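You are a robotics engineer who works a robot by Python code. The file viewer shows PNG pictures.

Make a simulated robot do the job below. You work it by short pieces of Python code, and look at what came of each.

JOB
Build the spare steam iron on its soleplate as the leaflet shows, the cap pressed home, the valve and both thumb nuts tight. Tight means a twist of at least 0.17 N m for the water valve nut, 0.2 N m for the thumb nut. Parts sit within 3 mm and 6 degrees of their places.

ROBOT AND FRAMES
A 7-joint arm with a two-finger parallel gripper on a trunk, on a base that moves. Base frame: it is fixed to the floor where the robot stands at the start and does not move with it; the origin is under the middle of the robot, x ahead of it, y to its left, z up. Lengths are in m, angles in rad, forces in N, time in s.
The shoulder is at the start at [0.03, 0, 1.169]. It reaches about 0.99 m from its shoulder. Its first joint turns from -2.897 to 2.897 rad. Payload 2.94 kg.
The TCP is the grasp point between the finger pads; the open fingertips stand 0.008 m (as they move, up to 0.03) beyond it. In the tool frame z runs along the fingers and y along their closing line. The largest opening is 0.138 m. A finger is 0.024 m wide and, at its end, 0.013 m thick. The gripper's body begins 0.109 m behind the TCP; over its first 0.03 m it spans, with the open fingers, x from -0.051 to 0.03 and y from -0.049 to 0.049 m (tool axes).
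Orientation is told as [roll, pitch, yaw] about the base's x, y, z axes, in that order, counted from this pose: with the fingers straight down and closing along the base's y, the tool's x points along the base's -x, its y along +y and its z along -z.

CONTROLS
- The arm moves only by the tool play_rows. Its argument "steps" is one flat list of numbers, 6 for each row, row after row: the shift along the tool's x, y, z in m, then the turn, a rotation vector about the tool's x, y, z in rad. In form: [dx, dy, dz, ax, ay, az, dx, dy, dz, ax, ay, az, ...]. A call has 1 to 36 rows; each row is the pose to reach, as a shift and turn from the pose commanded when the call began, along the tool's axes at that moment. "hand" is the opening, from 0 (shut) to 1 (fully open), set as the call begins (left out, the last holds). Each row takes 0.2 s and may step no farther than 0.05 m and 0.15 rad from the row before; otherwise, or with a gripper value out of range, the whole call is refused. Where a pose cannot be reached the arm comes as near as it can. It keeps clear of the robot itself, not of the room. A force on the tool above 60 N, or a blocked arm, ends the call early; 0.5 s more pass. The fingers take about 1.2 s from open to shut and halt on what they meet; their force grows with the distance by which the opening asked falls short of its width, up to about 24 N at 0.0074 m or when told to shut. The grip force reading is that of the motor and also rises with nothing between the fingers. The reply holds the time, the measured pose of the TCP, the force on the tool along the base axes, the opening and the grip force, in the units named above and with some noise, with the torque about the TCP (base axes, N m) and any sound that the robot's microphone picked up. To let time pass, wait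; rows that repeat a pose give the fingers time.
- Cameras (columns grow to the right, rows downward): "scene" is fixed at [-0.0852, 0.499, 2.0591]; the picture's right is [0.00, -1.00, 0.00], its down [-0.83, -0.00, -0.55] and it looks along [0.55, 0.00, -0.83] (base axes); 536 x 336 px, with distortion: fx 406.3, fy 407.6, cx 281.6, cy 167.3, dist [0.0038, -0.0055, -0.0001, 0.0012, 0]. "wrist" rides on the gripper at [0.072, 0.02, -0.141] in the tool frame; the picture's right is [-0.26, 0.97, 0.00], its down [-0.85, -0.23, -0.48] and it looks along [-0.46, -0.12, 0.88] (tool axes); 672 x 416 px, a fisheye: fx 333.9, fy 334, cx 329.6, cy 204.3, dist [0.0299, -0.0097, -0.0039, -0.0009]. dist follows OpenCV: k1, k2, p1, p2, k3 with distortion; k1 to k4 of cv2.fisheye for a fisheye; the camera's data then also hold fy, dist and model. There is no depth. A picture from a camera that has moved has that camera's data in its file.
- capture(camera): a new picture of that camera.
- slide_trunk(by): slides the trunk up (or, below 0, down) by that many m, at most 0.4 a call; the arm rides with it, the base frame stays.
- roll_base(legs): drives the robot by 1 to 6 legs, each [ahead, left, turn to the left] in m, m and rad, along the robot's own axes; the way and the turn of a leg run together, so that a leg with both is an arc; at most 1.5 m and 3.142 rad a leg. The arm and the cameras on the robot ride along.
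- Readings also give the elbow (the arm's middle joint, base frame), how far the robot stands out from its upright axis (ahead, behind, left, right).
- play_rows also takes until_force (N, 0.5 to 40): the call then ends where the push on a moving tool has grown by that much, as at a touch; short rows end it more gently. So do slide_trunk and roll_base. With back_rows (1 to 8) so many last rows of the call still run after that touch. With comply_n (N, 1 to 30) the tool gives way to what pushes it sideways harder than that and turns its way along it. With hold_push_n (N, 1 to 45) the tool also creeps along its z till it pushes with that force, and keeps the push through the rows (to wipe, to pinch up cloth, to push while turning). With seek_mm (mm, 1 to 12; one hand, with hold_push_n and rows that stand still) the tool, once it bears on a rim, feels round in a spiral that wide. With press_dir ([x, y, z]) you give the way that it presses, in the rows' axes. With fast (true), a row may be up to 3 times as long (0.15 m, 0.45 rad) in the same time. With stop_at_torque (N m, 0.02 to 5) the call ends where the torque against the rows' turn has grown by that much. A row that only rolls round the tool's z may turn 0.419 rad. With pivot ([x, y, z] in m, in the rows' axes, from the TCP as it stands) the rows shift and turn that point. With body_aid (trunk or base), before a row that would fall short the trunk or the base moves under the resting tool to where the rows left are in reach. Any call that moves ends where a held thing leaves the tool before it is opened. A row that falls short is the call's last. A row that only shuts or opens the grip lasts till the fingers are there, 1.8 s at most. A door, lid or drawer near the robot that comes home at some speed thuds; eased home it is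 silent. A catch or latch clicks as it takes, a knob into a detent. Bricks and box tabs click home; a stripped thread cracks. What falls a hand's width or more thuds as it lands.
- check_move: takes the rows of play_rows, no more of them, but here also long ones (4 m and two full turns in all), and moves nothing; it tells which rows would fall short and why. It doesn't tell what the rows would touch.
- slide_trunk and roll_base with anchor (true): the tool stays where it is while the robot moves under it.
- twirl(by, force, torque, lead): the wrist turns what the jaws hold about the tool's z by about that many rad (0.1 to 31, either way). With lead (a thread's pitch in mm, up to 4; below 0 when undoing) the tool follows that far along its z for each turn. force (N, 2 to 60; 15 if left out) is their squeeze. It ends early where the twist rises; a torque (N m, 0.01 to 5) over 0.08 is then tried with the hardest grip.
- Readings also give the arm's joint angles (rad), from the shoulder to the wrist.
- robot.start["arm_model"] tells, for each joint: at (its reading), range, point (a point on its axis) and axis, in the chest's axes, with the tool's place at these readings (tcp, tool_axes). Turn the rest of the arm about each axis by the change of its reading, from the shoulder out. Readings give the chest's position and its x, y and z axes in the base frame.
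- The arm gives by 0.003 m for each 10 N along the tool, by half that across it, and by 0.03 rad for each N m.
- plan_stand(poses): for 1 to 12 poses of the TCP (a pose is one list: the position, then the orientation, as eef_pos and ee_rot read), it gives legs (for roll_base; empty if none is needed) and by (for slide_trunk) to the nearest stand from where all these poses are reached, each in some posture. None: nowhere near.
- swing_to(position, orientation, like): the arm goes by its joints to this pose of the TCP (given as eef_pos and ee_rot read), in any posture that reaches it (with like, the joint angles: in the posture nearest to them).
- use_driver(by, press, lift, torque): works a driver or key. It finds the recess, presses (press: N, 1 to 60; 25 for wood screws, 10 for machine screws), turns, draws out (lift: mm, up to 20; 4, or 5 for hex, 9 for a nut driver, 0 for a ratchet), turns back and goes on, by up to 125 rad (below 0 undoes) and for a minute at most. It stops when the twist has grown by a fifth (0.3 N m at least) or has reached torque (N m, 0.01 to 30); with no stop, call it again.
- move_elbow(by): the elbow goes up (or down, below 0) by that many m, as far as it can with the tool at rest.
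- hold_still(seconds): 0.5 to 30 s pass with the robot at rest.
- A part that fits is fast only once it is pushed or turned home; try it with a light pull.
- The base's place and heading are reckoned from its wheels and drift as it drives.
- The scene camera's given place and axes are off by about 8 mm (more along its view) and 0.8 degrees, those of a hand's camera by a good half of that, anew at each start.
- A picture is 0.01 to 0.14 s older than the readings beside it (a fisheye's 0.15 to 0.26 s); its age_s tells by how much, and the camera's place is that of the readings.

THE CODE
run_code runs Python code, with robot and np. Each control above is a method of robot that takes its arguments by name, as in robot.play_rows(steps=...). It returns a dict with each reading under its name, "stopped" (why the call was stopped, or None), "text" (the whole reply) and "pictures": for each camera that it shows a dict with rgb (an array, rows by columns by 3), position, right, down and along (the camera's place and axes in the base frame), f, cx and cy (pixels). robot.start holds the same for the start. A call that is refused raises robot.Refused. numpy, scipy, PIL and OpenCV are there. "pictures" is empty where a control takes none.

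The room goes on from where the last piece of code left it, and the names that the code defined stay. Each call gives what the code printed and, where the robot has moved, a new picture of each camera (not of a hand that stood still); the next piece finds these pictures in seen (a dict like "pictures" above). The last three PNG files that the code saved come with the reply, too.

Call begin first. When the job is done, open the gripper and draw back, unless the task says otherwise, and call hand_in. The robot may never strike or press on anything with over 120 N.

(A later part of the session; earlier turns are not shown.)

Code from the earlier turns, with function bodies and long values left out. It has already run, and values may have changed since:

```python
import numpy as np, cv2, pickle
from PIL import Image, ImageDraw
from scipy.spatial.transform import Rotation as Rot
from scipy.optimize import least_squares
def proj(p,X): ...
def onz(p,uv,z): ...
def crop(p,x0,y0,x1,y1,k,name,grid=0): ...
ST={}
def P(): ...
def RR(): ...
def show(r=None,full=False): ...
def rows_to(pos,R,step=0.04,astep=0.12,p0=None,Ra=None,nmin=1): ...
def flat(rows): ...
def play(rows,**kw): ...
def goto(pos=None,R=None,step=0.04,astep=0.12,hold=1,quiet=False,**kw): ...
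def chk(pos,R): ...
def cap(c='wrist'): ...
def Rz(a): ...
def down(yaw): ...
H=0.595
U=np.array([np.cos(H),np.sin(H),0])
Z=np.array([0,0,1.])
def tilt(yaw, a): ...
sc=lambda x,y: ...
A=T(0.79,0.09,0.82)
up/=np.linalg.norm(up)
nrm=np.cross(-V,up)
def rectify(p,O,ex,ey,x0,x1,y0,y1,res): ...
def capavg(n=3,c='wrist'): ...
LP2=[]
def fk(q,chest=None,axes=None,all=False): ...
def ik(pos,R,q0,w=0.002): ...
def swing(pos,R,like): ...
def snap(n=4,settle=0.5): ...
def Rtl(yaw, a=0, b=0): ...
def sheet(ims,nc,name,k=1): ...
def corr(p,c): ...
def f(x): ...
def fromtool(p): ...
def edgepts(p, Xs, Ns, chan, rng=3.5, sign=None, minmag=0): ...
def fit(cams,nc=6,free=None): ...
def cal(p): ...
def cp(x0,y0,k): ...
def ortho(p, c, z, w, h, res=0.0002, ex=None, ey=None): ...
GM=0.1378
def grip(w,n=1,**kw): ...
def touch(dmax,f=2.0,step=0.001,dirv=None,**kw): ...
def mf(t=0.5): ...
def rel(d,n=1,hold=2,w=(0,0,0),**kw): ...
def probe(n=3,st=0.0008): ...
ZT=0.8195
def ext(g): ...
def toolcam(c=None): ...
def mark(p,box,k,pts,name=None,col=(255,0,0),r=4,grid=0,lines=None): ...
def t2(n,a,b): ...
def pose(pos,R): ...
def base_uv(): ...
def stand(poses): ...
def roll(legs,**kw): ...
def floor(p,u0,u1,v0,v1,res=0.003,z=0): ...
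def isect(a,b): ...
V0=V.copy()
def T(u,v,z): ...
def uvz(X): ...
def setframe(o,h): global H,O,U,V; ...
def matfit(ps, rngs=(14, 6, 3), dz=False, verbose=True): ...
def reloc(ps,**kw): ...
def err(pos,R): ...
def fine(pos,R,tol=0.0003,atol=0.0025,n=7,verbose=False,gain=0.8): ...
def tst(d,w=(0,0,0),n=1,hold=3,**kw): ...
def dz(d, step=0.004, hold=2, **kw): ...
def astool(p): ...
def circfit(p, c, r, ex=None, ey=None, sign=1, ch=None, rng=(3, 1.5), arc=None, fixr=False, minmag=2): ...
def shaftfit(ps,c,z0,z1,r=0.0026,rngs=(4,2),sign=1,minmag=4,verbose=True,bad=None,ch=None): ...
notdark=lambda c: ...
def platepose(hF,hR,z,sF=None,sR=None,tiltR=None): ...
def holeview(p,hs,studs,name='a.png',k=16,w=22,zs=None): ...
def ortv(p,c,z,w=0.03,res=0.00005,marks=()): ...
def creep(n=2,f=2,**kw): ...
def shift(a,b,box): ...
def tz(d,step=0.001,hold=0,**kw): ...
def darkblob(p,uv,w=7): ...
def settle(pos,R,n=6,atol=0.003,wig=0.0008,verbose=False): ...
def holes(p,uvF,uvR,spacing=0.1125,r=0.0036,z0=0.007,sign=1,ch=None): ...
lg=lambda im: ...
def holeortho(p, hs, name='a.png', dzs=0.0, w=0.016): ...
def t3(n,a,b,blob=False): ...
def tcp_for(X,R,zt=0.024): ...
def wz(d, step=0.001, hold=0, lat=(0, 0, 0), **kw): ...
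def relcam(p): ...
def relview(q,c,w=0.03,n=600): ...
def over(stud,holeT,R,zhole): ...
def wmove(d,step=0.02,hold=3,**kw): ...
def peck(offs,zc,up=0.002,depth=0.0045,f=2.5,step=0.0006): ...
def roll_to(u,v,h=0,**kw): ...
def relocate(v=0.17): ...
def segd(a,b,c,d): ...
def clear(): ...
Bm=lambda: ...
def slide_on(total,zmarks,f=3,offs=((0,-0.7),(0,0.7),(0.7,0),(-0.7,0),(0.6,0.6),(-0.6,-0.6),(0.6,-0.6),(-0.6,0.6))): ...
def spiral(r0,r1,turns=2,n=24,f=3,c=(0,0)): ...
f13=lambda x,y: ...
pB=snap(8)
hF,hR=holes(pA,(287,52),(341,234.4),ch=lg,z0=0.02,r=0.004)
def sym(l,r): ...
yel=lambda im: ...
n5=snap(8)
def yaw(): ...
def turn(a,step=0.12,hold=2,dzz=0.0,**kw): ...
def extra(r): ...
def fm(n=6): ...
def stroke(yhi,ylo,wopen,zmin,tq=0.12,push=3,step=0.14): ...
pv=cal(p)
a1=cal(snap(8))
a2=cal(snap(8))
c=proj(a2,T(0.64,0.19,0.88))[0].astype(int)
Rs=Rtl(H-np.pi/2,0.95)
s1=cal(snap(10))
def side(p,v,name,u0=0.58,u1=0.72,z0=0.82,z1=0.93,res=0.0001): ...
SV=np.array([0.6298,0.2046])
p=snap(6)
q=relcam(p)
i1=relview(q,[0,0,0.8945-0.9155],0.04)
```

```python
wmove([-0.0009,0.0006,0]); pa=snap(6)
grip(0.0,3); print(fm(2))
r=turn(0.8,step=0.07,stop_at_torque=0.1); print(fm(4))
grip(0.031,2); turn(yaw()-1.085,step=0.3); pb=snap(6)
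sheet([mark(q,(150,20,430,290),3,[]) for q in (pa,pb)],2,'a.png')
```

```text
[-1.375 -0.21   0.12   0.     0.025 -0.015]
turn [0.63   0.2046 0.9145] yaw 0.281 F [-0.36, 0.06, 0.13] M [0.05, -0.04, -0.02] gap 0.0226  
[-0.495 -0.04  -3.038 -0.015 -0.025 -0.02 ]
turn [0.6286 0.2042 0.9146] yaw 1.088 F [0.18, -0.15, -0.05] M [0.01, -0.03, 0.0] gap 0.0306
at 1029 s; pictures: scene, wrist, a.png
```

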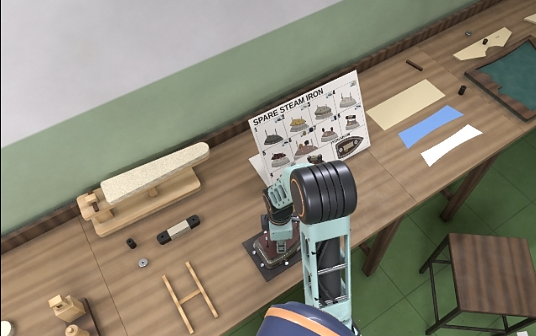

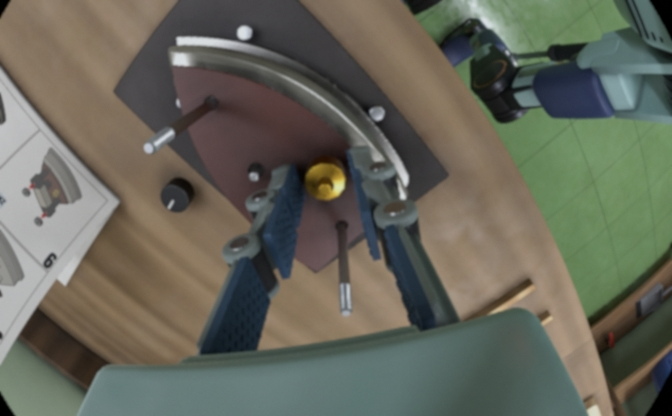

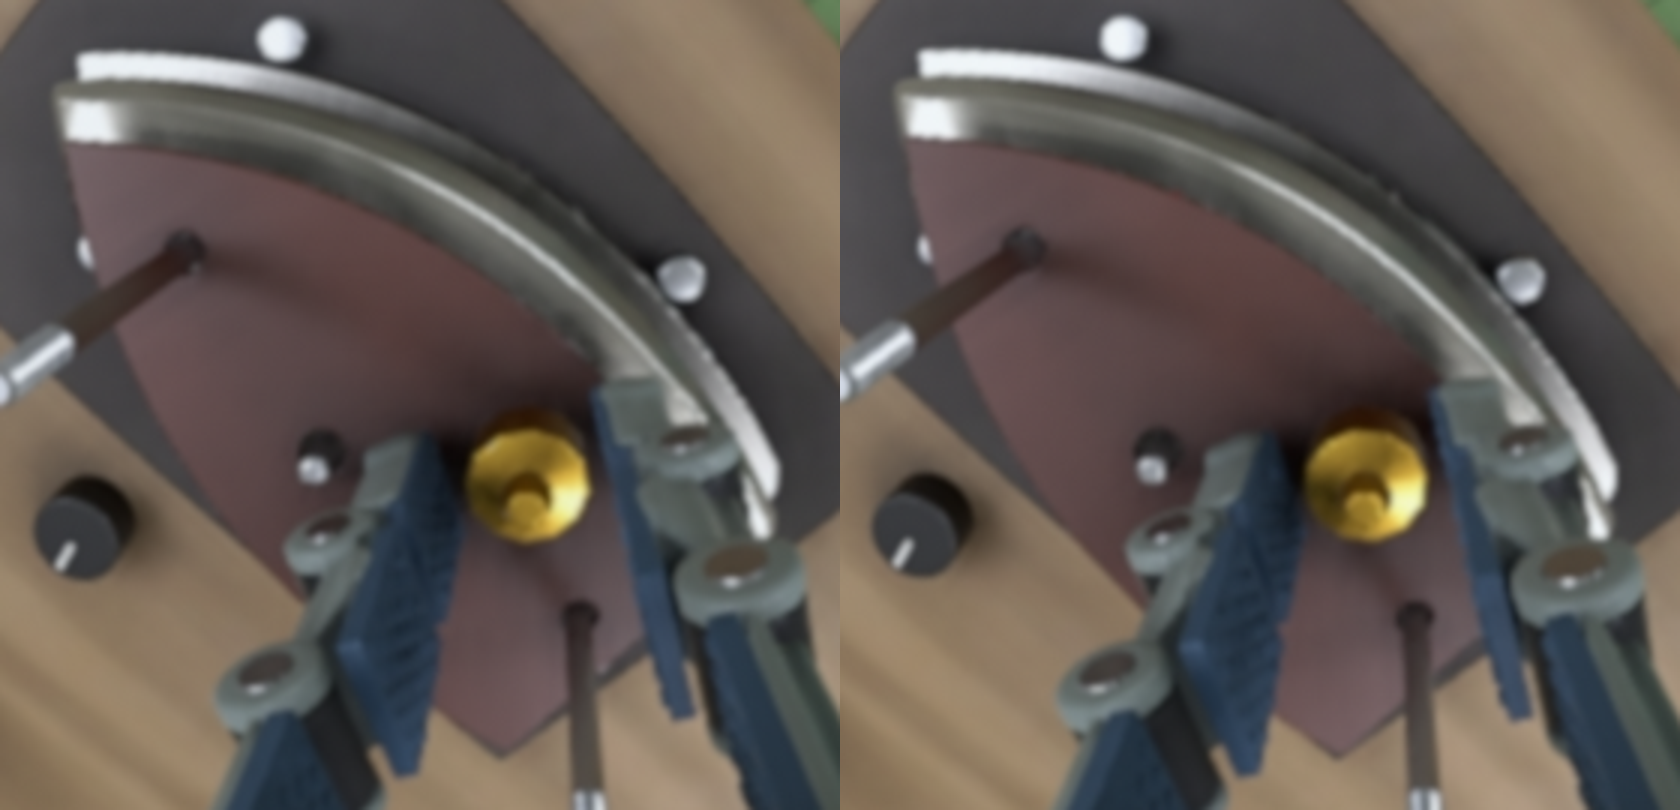

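```python
turn(yaw()-0.28,step=0.3)
for i in range(3):
    grip(0.0,3); r=turn(-1.58,step=0.14,dzz=-0.0003); grip(0.031,2)
    turn(yaw()-1.085,step=0.3); pb=snap(6); 
    globals()['pb%d'%i]=pb
    if i<2: turn(yaw()-0.28,step=0.3)
sheet([mark(q,(150,20,430,290),3,[]) for q in (pa,pb0,pb1,pb2)],2,'a.png')
```

```text
turn [0.6284 0.2039 0.9146] yaw 0.275 F [-0.07, -0.38, -0.31] M [0.01, 0.01, -0.01] gap 0.0306  
turn [0.6285 0.204  0.9149] yaw 1.861 F [-0.03, 0.03, -0.06] M [0.0, 0.01, 0.02] gap 0.0227  
turn [0.6287 0.2042 0.9146] yaw 1.078 F [0.16, -0.53, 0.03] M [0.01, -0.03, 0.02] gap 0.0307  
turn [0.6287 0.2041 0.915 ] yaw 0.28 F [0.0, 0.19, 0.12] M [0.0, 0.0, 0.01] gap 0.0307  
turn [0.6284 0.2041 0.9152] yaw 1.863 F [-0.1, 0.21, -0.44] M [-0.03, 0.0, 0.03] gap 0.0226  
turn [0.6287 0.2045 0.9149] yaw 1.084 F [-0.41, 0.11, -0.44] M [0.02, 0.02, -0.02] gap 0.031  
turn [0.6299 0.2057 0.9162] yaw 0.275 F [0.13, -0.17, -0.05] M [0.0, 0.03, 0.02] gap 0.031  
turn [0.6296 0.2055 0.9165] yaw 1.858 F [-0.11, 0.03, -0.38] M [0.0, -0.01, 0.0] gap 0.0227  
turn [0.6291 0.2045 0.9154] yaw 1.079 F [-0.11, -0.17, -0.19] M [0.02, -0.03, -0.05] gap 0.0307
at 1052 s; pictures: scene, wrist, a.png
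```

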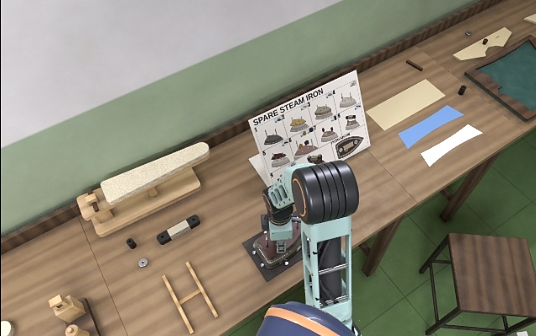

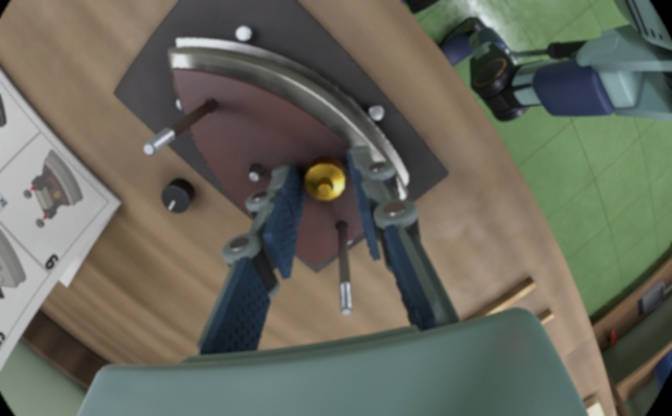

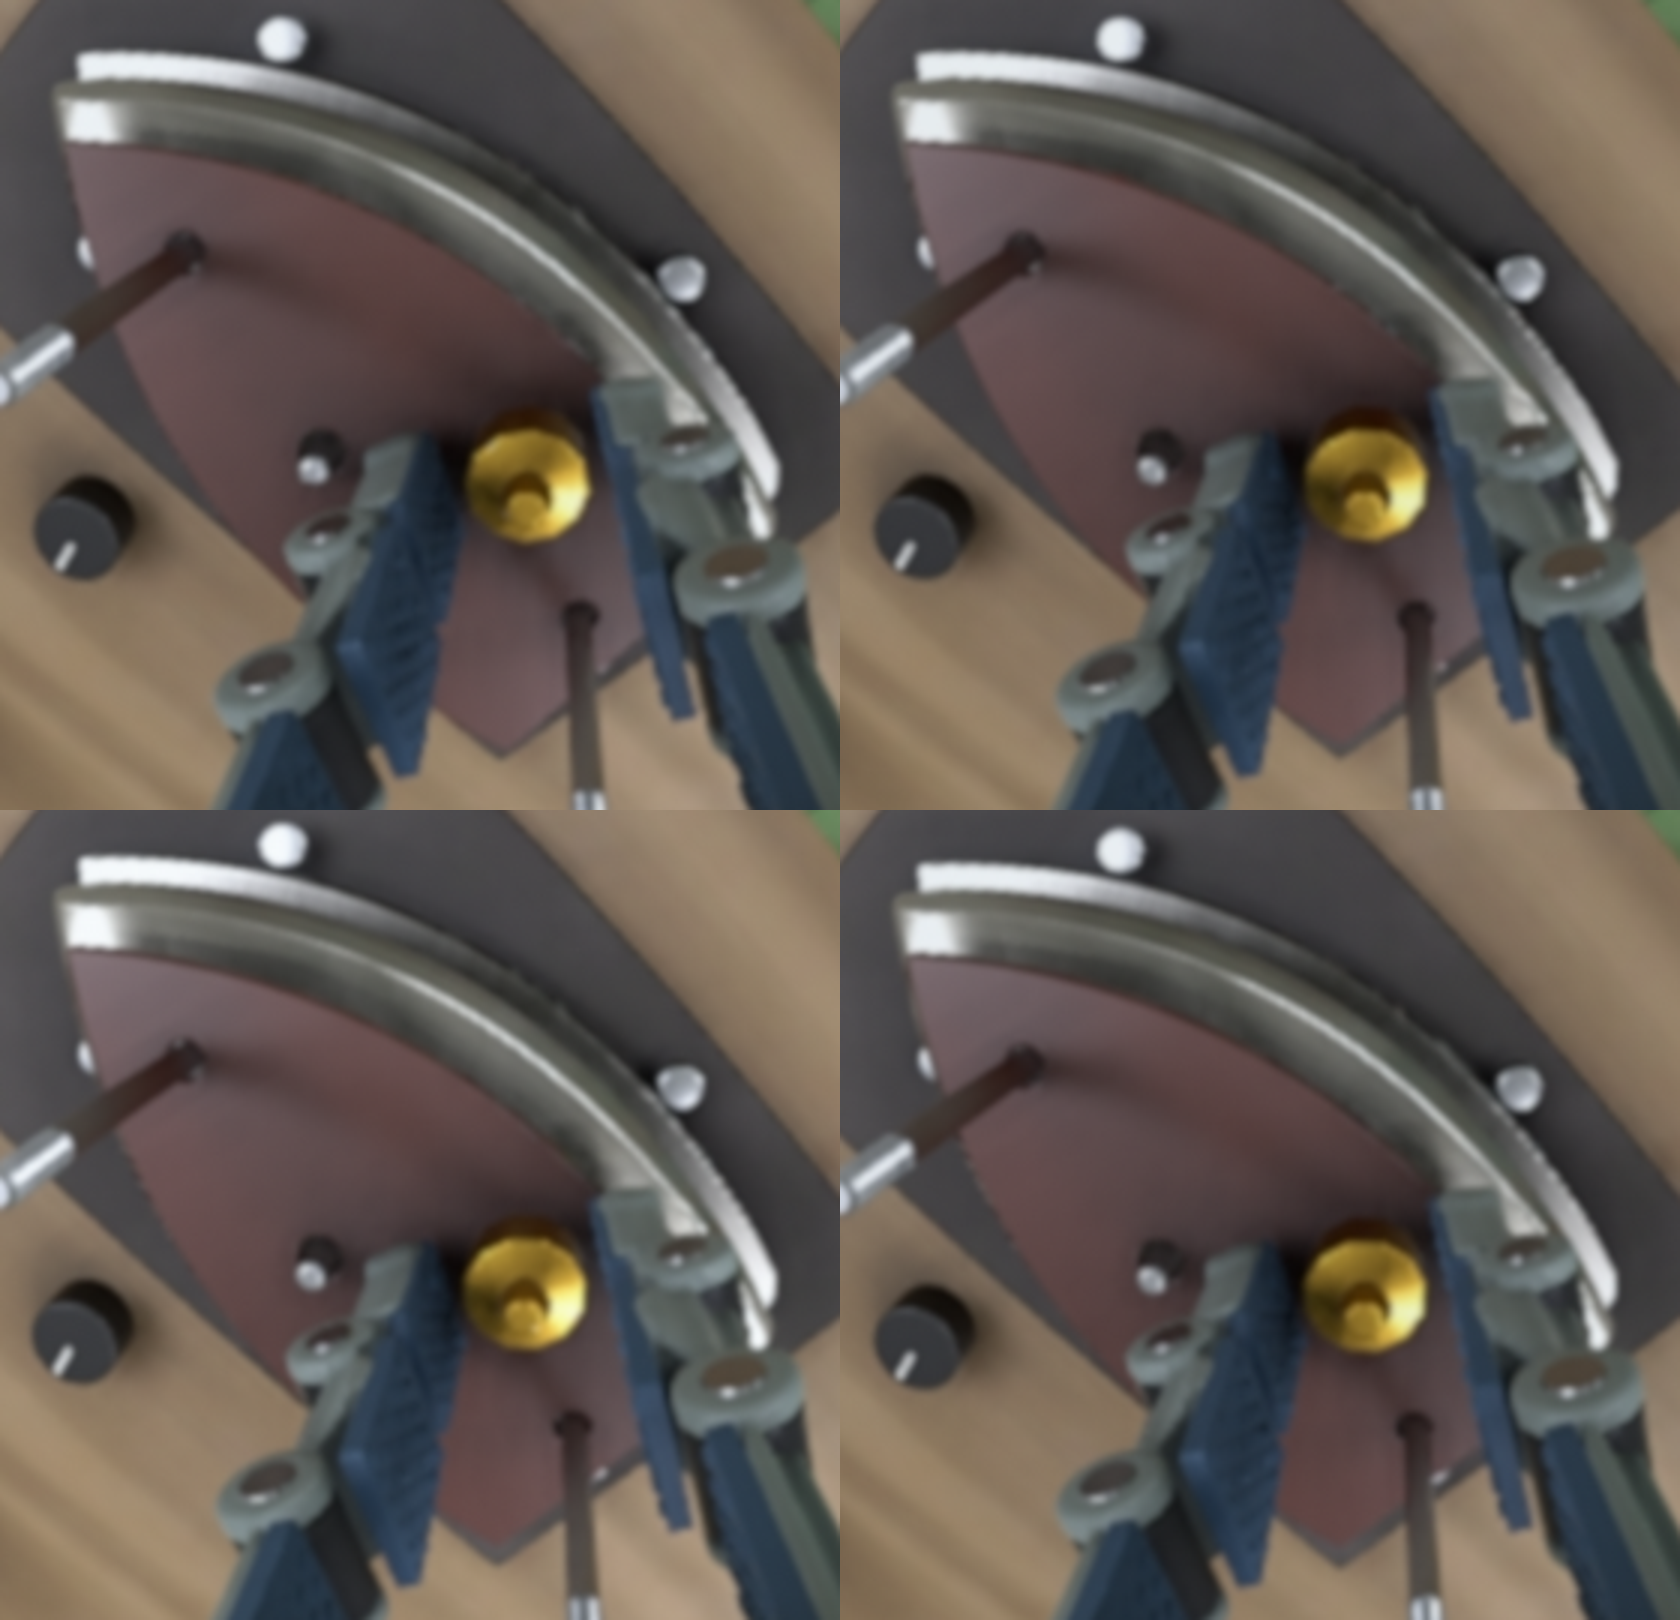

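```python
# outline of the red plate from the held picture: s along (0 at rear hole, toward the tip), half width w
qB=astool(pB); ex_=(hF-hR)/np.linalg.norm(hF-hR); ey_=np.cross([0,0,1.],ex_)
ss=np.array([-0.012,0,0.01,0.02,0.06,0.07,0.08,0.09,0.1,0.11,0.12,0.13,0.135]); 
w0=np.interp(ss,[-0.0135,0.01,0.034,0.06,0.093,0.12,0.146],[0.0355,0.039,0.040,0.038,0.0285,0.0165,0]); 
chn=pB['rgb'][...,1].astype(float); WW=[]
for sg in (1,-1):
    X=hR+ss[:,None]*ex_+sg*w0[:,None]*ey_; E=edgepts(qB,X,np.tile(sg*ey_,(len(ss),1)),chn,rng=4,sign=1)
    Y=onz(qB,np.nan_to_num(E[:,:2]),hR[2]); WW.append(np.c_[(Y-hR)@ex_,np.abs((Y-hR)@ey_),E[:,2]])
WW=np.vstack(WW); WW=WW[WW[:,2]>5]; co=np.polyfit(WW[:,0],WW[:,1],3); print(np.round((np.polyval(co,WW[:,0])-WW[:,1])*1000,2))
def platefit(p,show_=None,x0=(0,0,0,0.06,0)):
    x=np.array(x0,float); s_=np.linspace(-0.011,0.138,50); w=np.polyval(co,s_); dw=np.polyval(np.polyder(co),s_)
    pts=np.vstack([np.c_[w,-s_,0*w],np.c_[-w,-s_,0*w],np.c_[np.linspace(-0.032,0.032,14),np.full(14,0.0132),np.zeros(14)]])
    nr=np.vstack([np.c_[1+0*w,dw,0*w],np.c_[-1+0*w,dw,0*w],np.tile([0,1.,0],(14,1))]); nr/=np.linalg.norm(nr,axis=1)[:,None]
    def world(x):
        Rr=Rot.from_rotvec([0,0,x[4]]).as_matrix()@Rot.from_rotvec([0,-x[3],0]).as_matrix(); B_=Bm().T
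        o=T(0.649+x[0],0.2402+x[1],0.8805+x[2]); X=o+pts@Rr.T@B_.T; N=nr@Rr.T@B_.T
        fac=np.sum((p['position']-X)*N,1)>0; X=X-fac[:,None]*0.0047*(B_@Rr[:,2]); return X,N
    im=p['rgb'].astype(float); chn=(im[...,0]+2)/(im[...,1]+2)*100; chn2=im[...,1]
    for g in (6,3,2):
        X,N=world(x); uv=proj(p,X); n=proj(p,X+N*0.001)-uv; n/=np.linalg.norm(n,axis=1)[:,None]
        E=edgepts(p,X,N,chn,rng=g,sign=-1); ok=E[:,2]>2.0
        for j in np.where(ok)[0]:
            a=(E[j,:2]-4*n[j]).round().astype(int); b=(E[j,:2]+4*n[j]).round().astype(int)
            try: ci=im[a[1],a[0]]; cout=im[b[1],b[0]]
            except: ok[j]=False; continue
            ok[j]=ci[0]>1.2*ci[1] and ci[2]>0.85*ci[1] and not (cout[2]>cout[0]+12)
        f=lambda y:np.sum((proj(p,world(y)[0])[ok]-E[ok,:2])*n[ok],1)
        so=least_squares(f,x,x_scale=[.001,.001,.001,.02,.01],loss='soft_l1',f_scale=0.4); x=so.x
    print('plate du,dv,dz mm',np.round(x[:3]*1000,1),'lean deg',round(np.degrees(x[3]),1),'yaw',round(np.degrees(x[4]),1),'n',ok.sum(),'rms',round(np.std(so.fun),2))
    if show_: mark(p,(100,0,500,330),4,proj(p,world(x)[0])[ok],show_,r=2,col=(0,255,0))
    return x
for q in (n5,pa,pb0,pb1): platefit(cal(q))
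platefit(cal(pb2),'a.png'); platefit(pv); platefit(a1)
```

```text
[ 0.06 -0.01 -0.07  0.26  0.17 -0.17  0.23  0.24  0.36  0.29  0.19  0.01 -0.18 -0.03  0.05 -0.01 -0.06 -0.11 -0.28 -0.05 -0.28 -0.32 -0.28]
plate du,dv,dz mm [3.  2.8 3.9] lean deg -15.5 yaw -1.0 n 83 rms 0.2
plate du,dv,dz mm [-1.5 -0.8  6. ] lean deg 1.0 yaw 0.1 n 62 rms 0.48
plate du,dv,dz mm [-2.3 -1.5  3.9] lean deg -1.0 yaw 0.2 n 60 rms 0.48
plate du,dv,dz mm [-1.8 -0.9  2. ] lean deg -2.6 yaw 0.3 n 61 rms 0.51
plate du,dv,dz mm [-0.7 -0.4  2.5] lean deg -3.0 yaw 0.1 n 64 rms 0.48
plate du,dv,dz mm [-2.3 -1.5  5. ] lean deg 2.5 yaw 0.6 n 56 rms 0.33
plate du,dv,dz mm [-1.7  0.5 -2.2] lean deg 6.8 yaw -0.1 n 108 rms 0.36
at 1052 s; pictures: a.png
```

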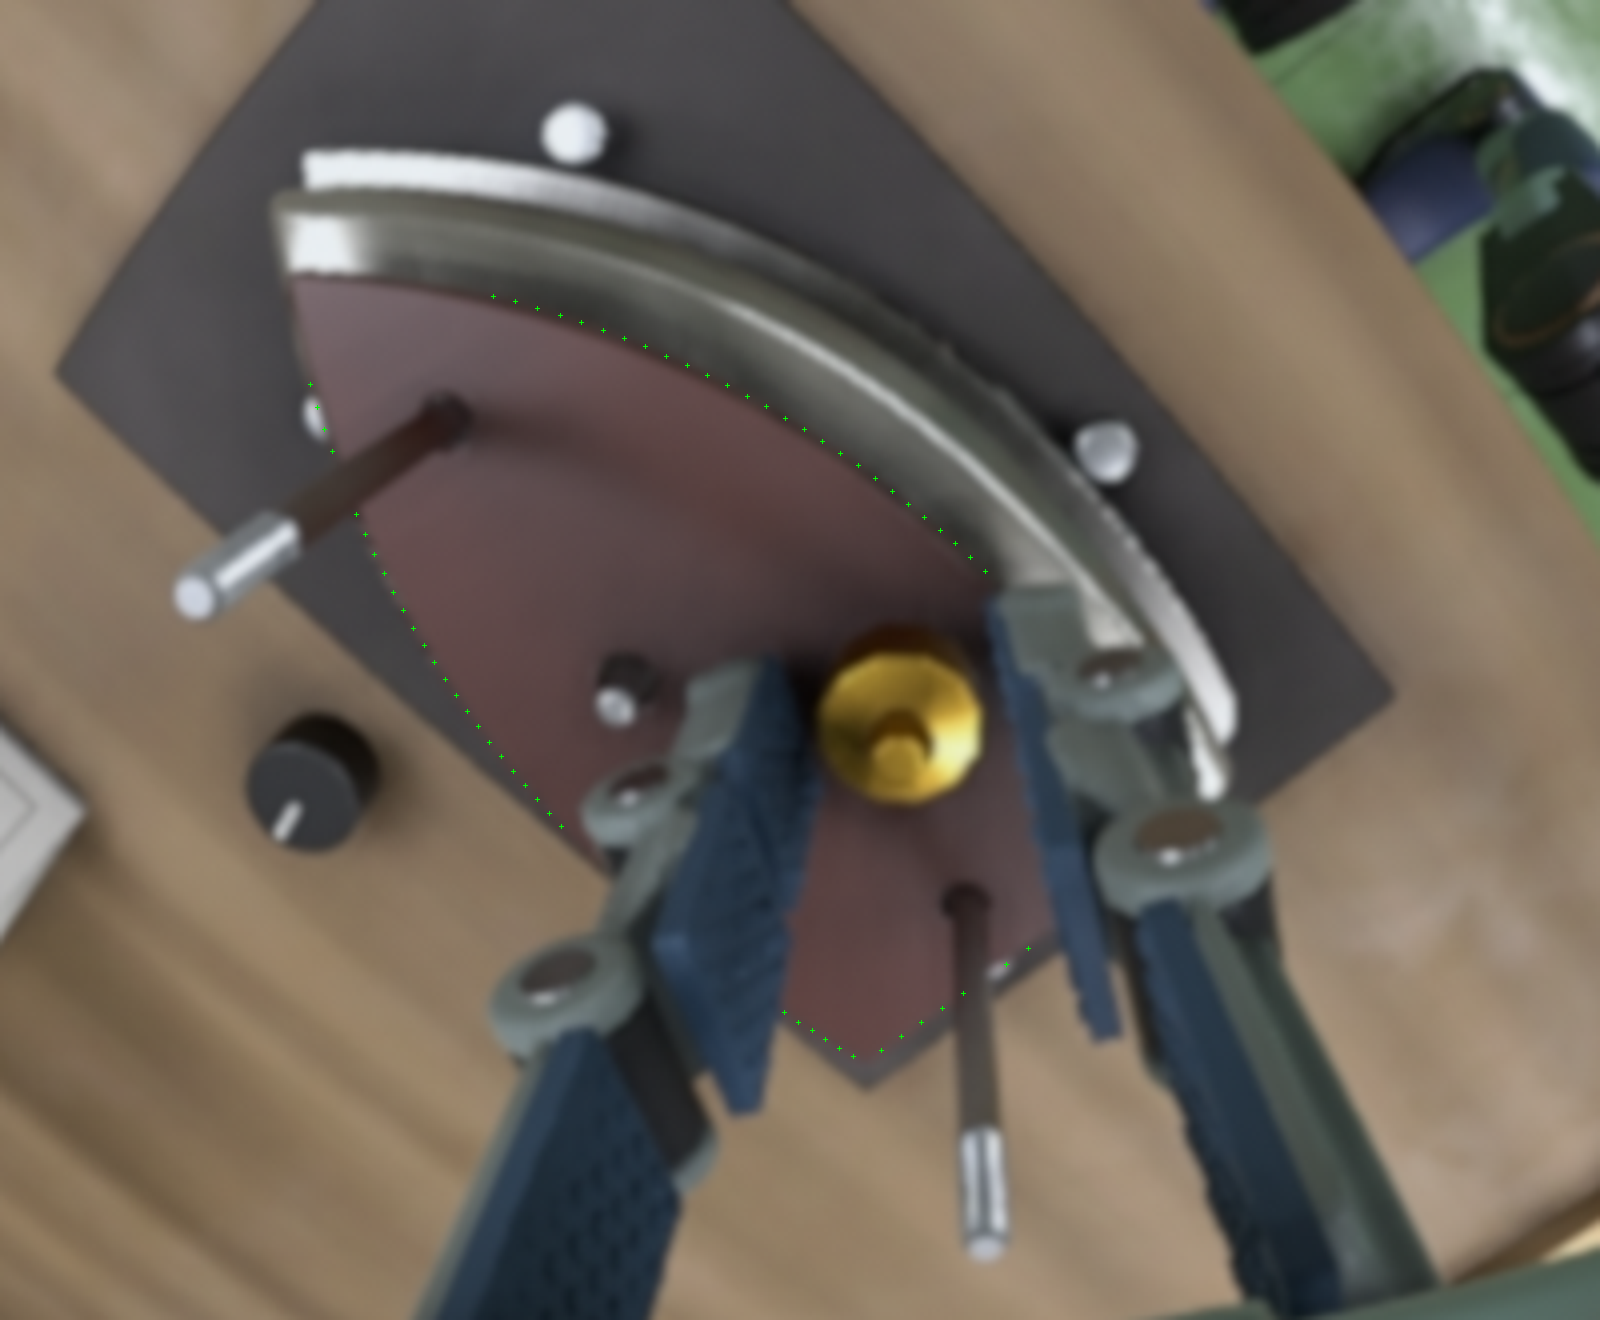

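```python
def rearview(name='a.png',z1=0.93,v=0.254,vt=0.315):
    grip(GM)
    goto(T(0.68,0.30,1.06),down(H-0.5),astep=0.14,quiet=True)
    goto(T(0.66,0.36,1.0),Rs,astep=0.12,quiet=True)
    goto(T(0.63,vt,0.905),Rs,step=0.01,until_force=4,quiet=True)
    s1=cal(snap(10)); side(s1,v,name,z1=z1)
    goto(T(0.66,0.36,1.0),Rs,step=0.02,quiet=True)
    goto(T(0.68,0.30,1.06),down(H-0.3),astep=0.12,quiet=True)
    return s1
Rs=Rtl(H-np.pi/2,0.95)
tz(-0.10,0.01)
s2=rearview()
```

```text
tz [0.6292 0.2039 1.0171] F [0.3, -1.1, 0.8] M [0.0, 0.0, -0.02] gap 0.0307
at 1071 s; pictures: scene, wrist, a.png
```

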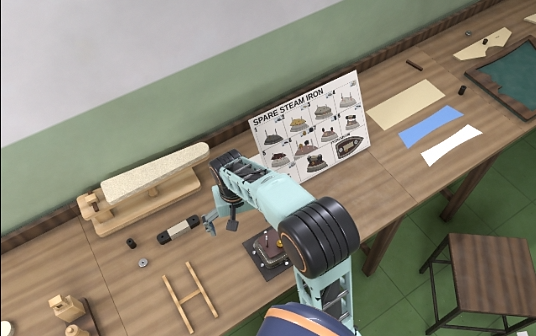

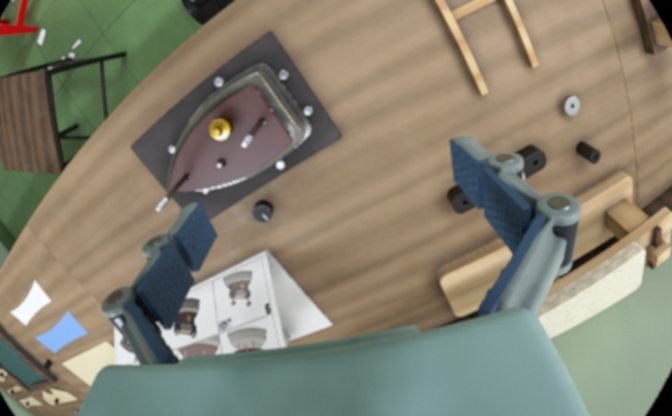

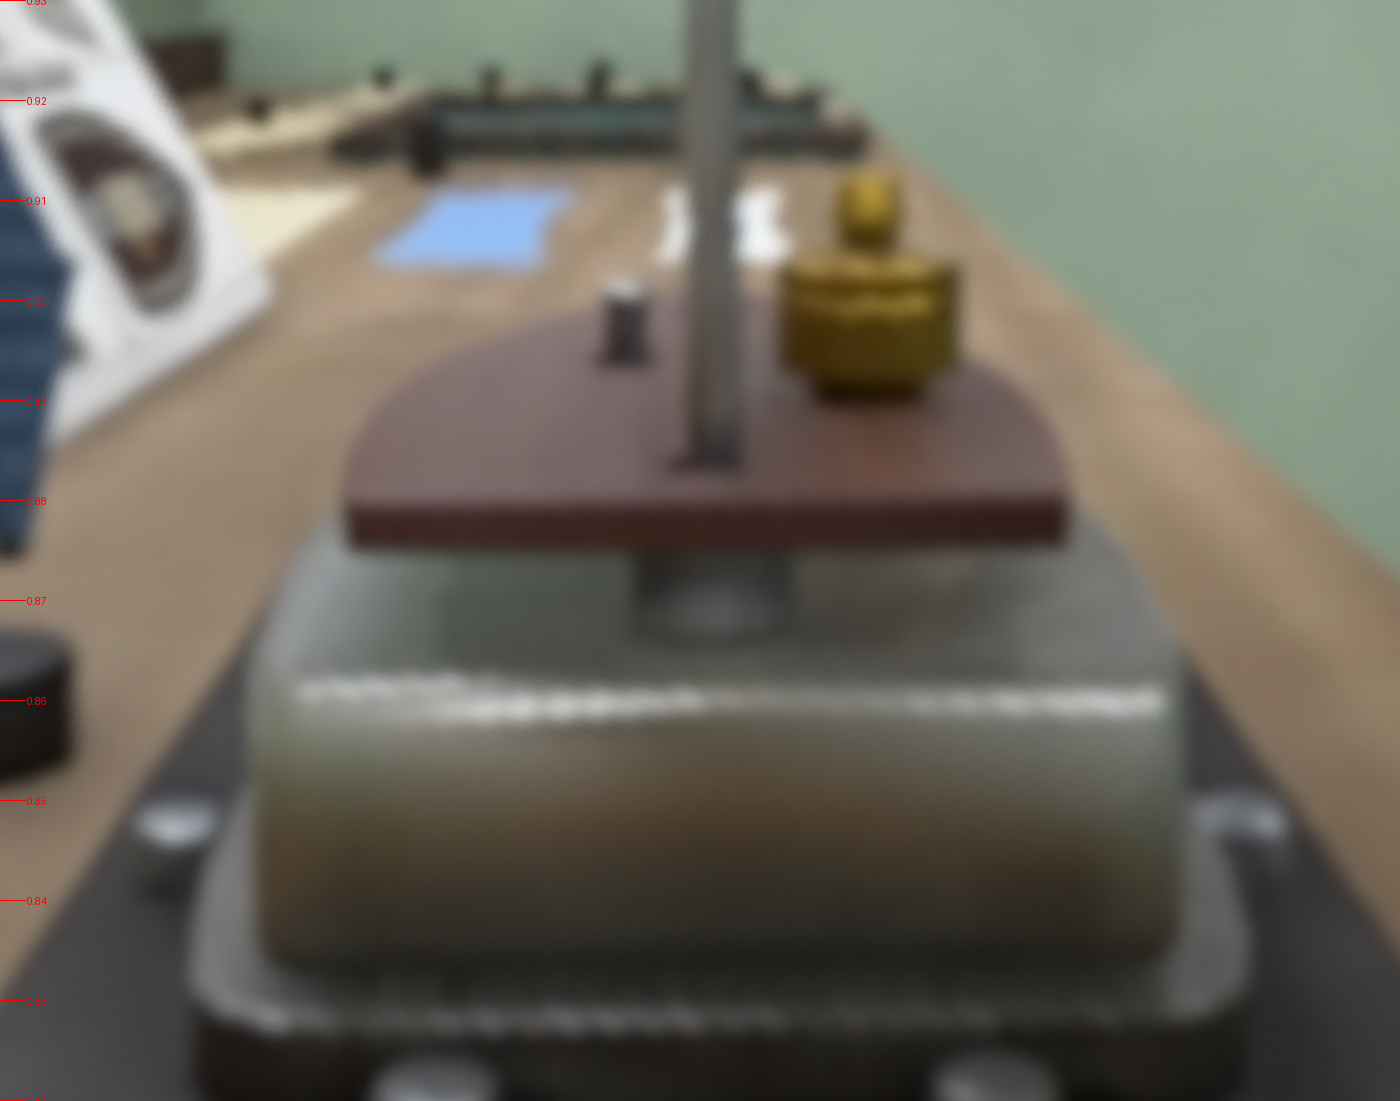

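```python
Rn=down(H+1.9)
goto(T(0.755,0.22,1.02),down(H+1.0),astep=0.14,quiet=True); grip(0.04)
goto(T(0.755,0.22,0.93),Rn,astep=0.14,quiet=True)
goto(T(0.757,0.215,0.90),Rn,step=0.02,quiet=True); k1=cal(snap(8))
goto(T(0.7553,0.148,0.90),Rn,step=0.02,quiet=True); k2=cal(snap(8)); print(ST['joint angles'])
def gam(im,g=0.55): return (255*(im/255.)**g).astype(np.uint8)
Image.fromarray(gam(np.hstack([ortv(q,(0.7553,0.148),0.836,0.05,0.00008) for q in (k1,k2)]))).save('a.png')
Image.fromarray(rectify(LP2[2],A+nrm*0.015,-V0,up,0.25,0.39,0.02,0.1,0.0001)).save('b.png')
```

```text
[0.724, 0.726, 0.487, 1.84, -0.494, 0.702, -1.848]
at 1080 s; pictures: scene, wrist, a.png, b.png
```

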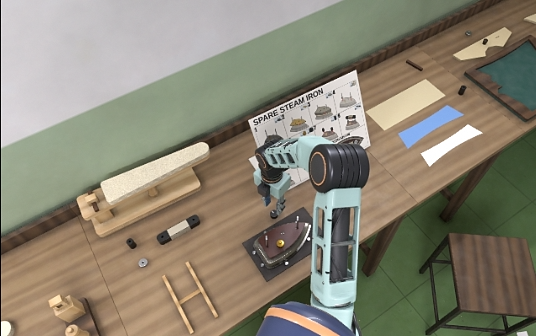

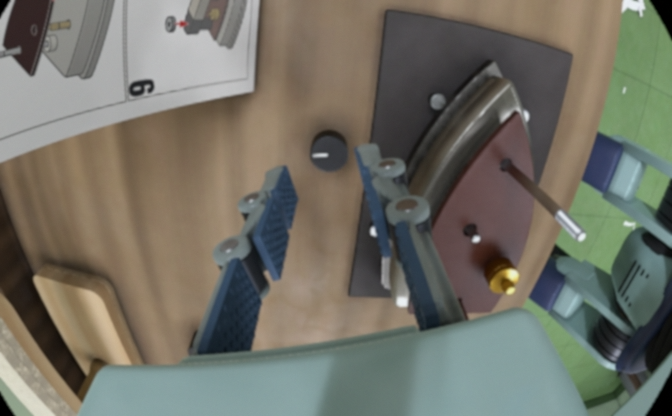

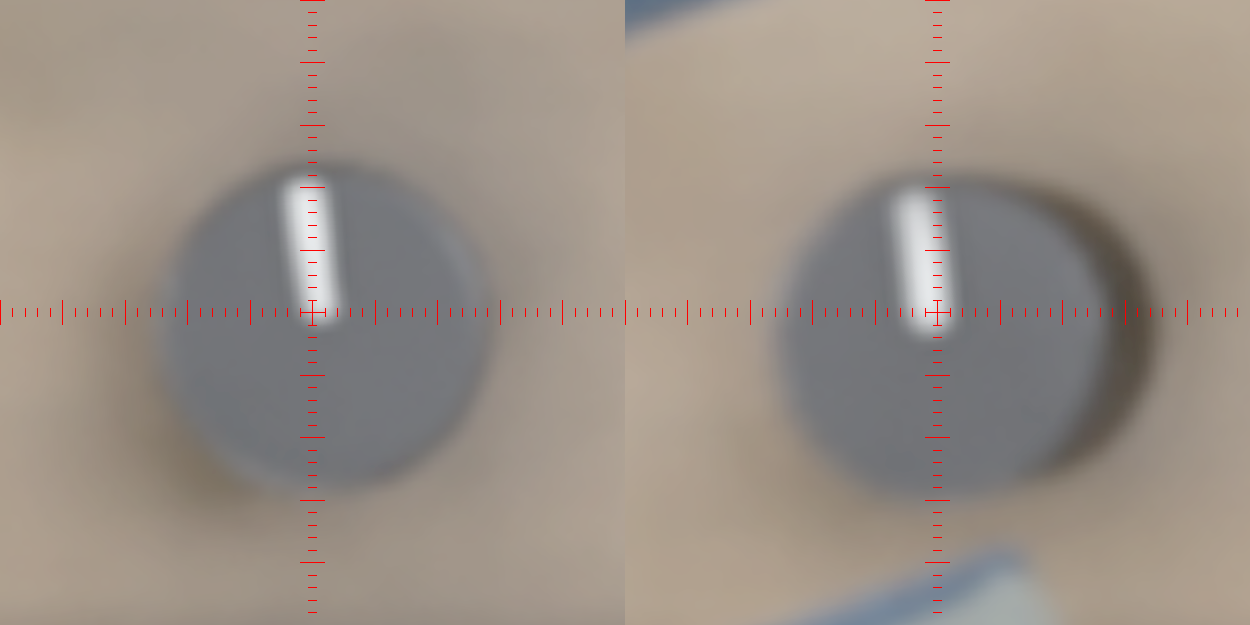

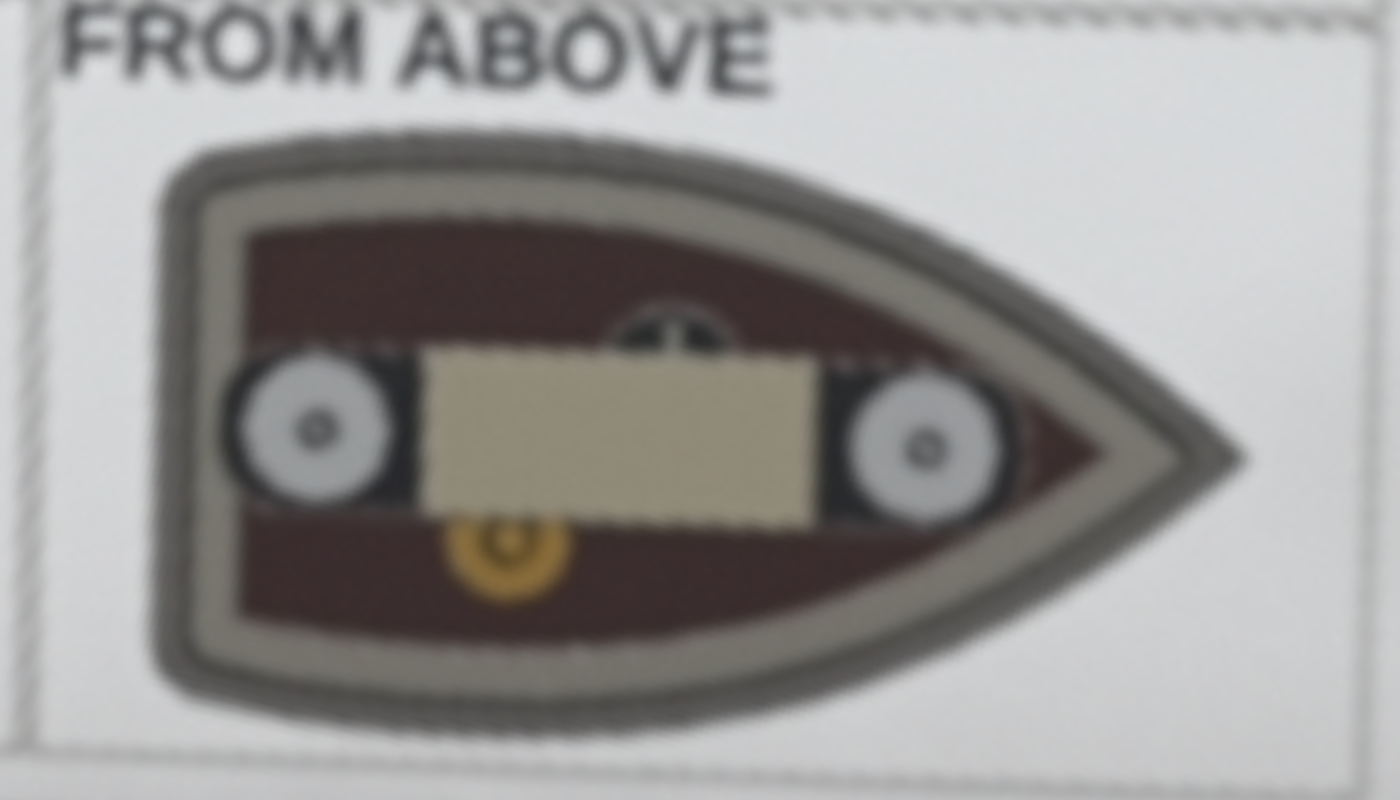

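```python
Rk=down(H+1.9+0.13)
goto(T(0.7537,0.1473,0.875),Rk,step=0.01,quiet=True); grip(0.036)
settle(T(0.7537,0.1473,0.87),Rk,n=4)
r=wz(0.016,0.002,until_force=3,hold=2)
k3=snap(8); q=relcam(k3); zb=ZT-0.854; print(P()[2])
i1=relview(q,[0,0,zb+0.0145],0.044); i2=relview(q,[0,0,zb],0.044)
Image.fromarray(gam(np.hstack([i1,i2]))).save('a.png')
```

```text
settled; rot err [-4.5  0.3  2.3] res [-0.45  0.7   0.9 ]
wz [0.7547 0.1481 0.8552] F [0.2, 0.1, 0.7] M [-0.03, -0.01, 0.03] gap 0.0357 stopped in row 9: the force on the tool changed by as much a
0.8552
at 1093 s; pictures: scene, wrist, a.png
```

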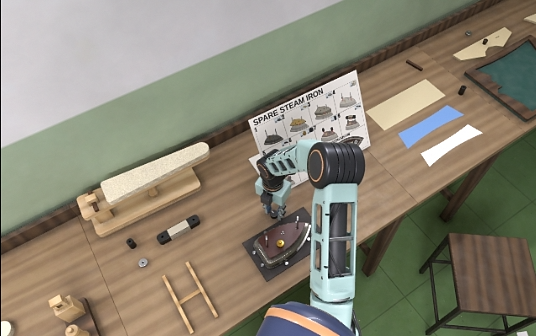

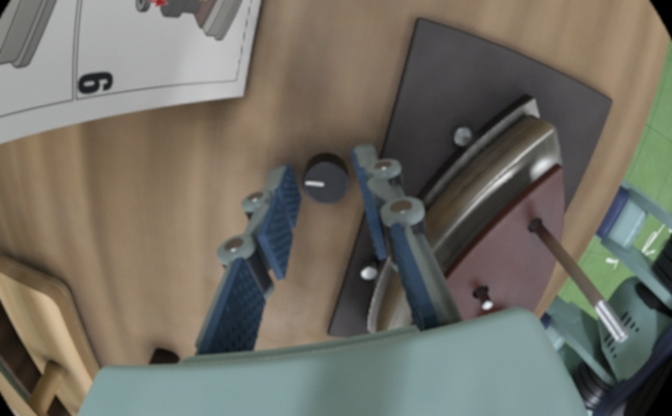

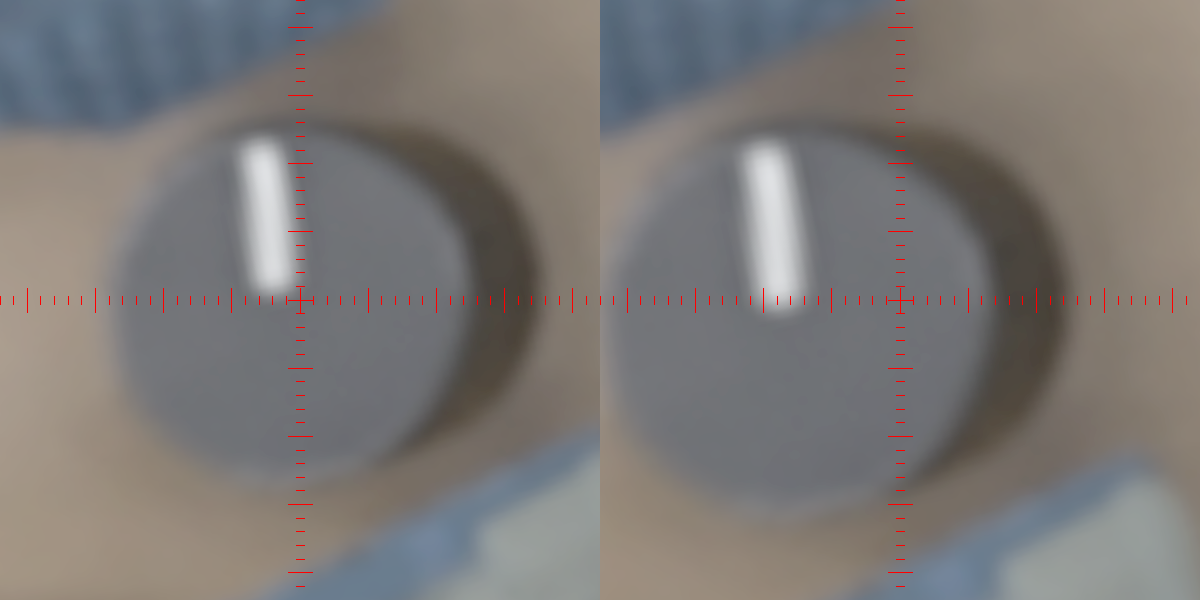

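```python
import inspect
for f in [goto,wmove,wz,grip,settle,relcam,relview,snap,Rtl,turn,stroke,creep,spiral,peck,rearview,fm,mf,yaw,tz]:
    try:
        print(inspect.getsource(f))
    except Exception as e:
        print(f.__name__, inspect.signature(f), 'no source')
print(uvz(P()), yaw()-H)
```

```text
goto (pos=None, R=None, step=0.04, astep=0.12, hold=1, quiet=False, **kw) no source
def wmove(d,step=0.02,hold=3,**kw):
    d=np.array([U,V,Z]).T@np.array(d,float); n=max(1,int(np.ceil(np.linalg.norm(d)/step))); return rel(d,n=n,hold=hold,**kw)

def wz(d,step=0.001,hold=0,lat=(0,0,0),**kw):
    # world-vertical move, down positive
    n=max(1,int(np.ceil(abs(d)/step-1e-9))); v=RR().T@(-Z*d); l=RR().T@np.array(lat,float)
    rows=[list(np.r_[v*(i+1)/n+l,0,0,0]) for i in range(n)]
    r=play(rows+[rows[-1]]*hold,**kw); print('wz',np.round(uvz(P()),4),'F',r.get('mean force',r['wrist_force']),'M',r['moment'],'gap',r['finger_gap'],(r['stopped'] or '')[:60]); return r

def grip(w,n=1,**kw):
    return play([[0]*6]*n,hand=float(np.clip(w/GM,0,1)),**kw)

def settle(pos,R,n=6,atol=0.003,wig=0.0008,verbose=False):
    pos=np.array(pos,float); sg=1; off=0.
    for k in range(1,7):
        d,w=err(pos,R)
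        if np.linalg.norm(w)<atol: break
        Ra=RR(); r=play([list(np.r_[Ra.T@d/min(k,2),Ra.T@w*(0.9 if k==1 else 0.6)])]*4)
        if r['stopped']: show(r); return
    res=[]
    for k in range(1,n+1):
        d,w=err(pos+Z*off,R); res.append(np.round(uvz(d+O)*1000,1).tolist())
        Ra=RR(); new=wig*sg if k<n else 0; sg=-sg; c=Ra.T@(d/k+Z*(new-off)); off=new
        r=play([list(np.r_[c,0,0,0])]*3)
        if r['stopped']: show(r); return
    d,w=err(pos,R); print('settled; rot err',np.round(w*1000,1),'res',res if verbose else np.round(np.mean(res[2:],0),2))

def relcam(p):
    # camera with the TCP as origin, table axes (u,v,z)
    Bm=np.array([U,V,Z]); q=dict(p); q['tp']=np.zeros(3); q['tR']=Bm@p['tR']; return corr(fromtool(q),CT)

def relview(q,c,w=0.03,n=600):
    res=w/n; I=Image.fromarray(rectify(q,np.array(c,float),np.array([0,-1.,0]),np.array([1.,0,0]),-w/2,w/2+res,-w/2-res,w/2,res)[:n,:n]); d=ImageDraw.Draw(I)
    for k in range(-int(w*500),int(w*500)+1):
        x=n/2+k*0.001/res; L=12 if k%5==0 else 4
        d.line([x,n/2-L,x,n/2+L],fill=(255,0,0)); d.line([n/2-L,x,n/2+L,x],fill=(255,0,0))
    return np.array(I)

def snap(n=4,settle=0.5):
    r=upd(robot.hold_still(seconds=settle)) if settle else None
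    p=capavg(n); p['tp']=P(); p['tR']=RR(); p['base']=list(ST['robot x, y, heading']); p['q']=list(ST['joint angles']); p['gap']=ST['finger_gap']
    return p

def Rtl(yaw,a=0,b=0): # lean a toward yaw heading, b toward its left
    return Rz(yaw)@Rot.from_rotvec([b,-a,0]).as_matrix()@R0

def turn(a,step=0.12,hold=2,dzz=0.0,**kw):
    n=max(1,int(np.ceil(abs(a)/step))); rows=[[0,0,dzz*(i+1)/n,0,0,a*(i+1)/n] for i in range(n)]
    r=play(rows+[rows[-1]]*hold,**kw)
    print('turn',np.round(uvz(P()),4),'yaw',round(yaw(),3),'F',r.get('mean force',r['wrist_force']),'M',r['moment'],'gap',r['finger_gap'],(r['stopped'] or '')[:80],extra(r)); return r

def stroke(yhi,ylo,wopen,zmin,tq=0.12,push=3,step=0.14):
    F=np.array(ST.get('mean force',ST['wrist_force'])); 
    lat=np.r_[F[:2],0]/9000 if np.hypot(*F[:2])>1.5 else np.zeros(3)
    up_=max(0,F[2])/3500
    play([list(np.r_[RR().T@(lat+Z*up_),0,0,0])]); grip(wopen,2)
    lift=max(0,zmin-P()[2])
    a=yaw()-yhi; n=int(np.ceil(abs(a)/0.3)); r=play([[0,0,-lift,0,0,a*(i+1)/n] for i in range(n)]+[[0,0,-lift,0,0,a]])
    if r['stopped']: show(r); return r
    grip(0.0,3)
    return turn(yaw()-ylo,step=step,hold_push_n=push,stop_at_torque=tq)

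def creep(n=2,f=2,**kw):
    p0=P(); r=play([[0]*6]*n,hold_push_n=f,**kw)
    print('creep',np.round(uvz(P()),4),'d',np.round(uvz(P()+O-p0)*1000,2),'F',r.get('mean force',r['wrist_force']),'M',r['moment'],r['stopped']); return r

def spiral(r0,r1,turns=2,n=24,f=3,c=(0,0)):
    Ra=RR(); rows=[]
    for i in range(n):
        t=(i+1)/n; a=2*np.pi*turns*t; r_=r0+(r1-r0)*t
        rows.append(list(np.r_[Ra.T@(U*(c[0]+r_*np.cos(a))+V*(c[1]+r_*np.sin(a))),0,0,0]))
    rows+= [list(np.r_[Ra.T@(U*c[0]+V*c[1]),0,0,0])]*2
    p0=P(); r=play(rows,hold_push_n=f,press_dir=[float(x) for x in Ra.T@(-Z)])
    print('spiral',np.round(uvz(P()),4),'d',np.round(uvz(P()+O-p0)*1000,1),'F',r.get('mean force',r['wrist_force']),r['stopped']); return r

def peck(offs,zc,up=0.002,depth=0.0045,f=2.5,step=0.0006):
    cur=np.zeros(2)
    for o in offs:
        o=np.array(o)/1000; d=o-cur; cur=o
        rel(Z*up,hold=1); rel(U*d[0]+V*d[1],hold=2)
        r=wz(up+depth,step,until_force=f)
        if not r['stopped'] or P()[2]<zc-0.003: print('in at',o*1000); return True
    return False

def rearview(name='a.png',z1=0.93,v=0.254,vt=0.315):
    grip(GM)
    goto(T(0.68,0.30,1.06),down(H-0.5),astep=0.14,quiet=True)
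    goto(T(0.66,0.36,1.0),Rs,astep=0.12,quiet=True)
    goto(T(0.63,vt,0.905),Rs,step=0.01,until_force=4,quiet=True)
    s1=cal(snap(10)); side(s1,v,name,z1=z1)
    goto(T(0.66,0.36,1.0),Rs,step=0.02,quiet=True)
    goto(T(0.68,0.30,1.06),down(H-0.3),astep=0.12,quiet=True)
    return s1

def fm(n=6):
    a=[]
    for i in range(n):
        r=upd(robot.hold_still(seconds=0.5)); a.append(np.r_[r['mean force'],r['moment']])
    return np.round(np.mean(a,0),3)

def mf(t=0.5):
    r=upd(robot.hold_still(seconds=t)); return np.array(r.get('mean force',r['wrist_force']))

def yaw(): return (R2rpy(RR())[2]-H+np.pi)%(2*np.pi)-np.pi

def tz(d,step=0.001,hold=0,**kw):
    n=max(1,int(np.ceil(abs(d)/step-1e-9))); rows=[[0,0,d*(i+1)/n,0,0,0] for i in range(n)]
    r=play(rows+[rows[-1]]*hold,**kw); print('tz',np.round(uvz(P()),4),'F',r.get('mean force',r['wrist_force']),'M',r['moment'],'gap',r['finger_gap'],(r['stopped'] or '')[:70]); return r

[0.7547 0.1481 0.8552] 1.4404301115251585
at 1093 s; pictures: none, as the robot has not moved
```

```python
print(H,yaw(),mf())
wz(-0.001,0.001,hold=2)
print(mf())
r=grip(0.019,3); show(r)
print(mf(),ST['finger_gap'])
s=snap(6); Image.fromarray(s['rgb']).resize((1344,832),Image.LANCZOS).save('a.png')
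```

```text
0.5872849442374206 2.027715055762579 [ 0.44 -0.19  0.29]
wz [0.7544 0.1469 0.8575] F [0.0, 0.07, 0.16] M [-0.03, -0.02, 0.01] gap 0.0357 
[ 0.04 -0.29  0.15]
t 1095.8 pos [0.543, 0.5424, 0.8574] rot [-0.004, -0.002, 2.615] F [-0.5, 0.2, 0.1] M [-0.01, 0.02, 0.0] gap 0.0268 gf 23.1 stop None
    mean force: [-0.12, -0.24, 0.1] | joints allow a turn about the tool's z of: [6.283, -1.396]
[-0.17  0.05 -0.24] 0.0268
at 1097 s; pictures: scene, wrist, a.png
```

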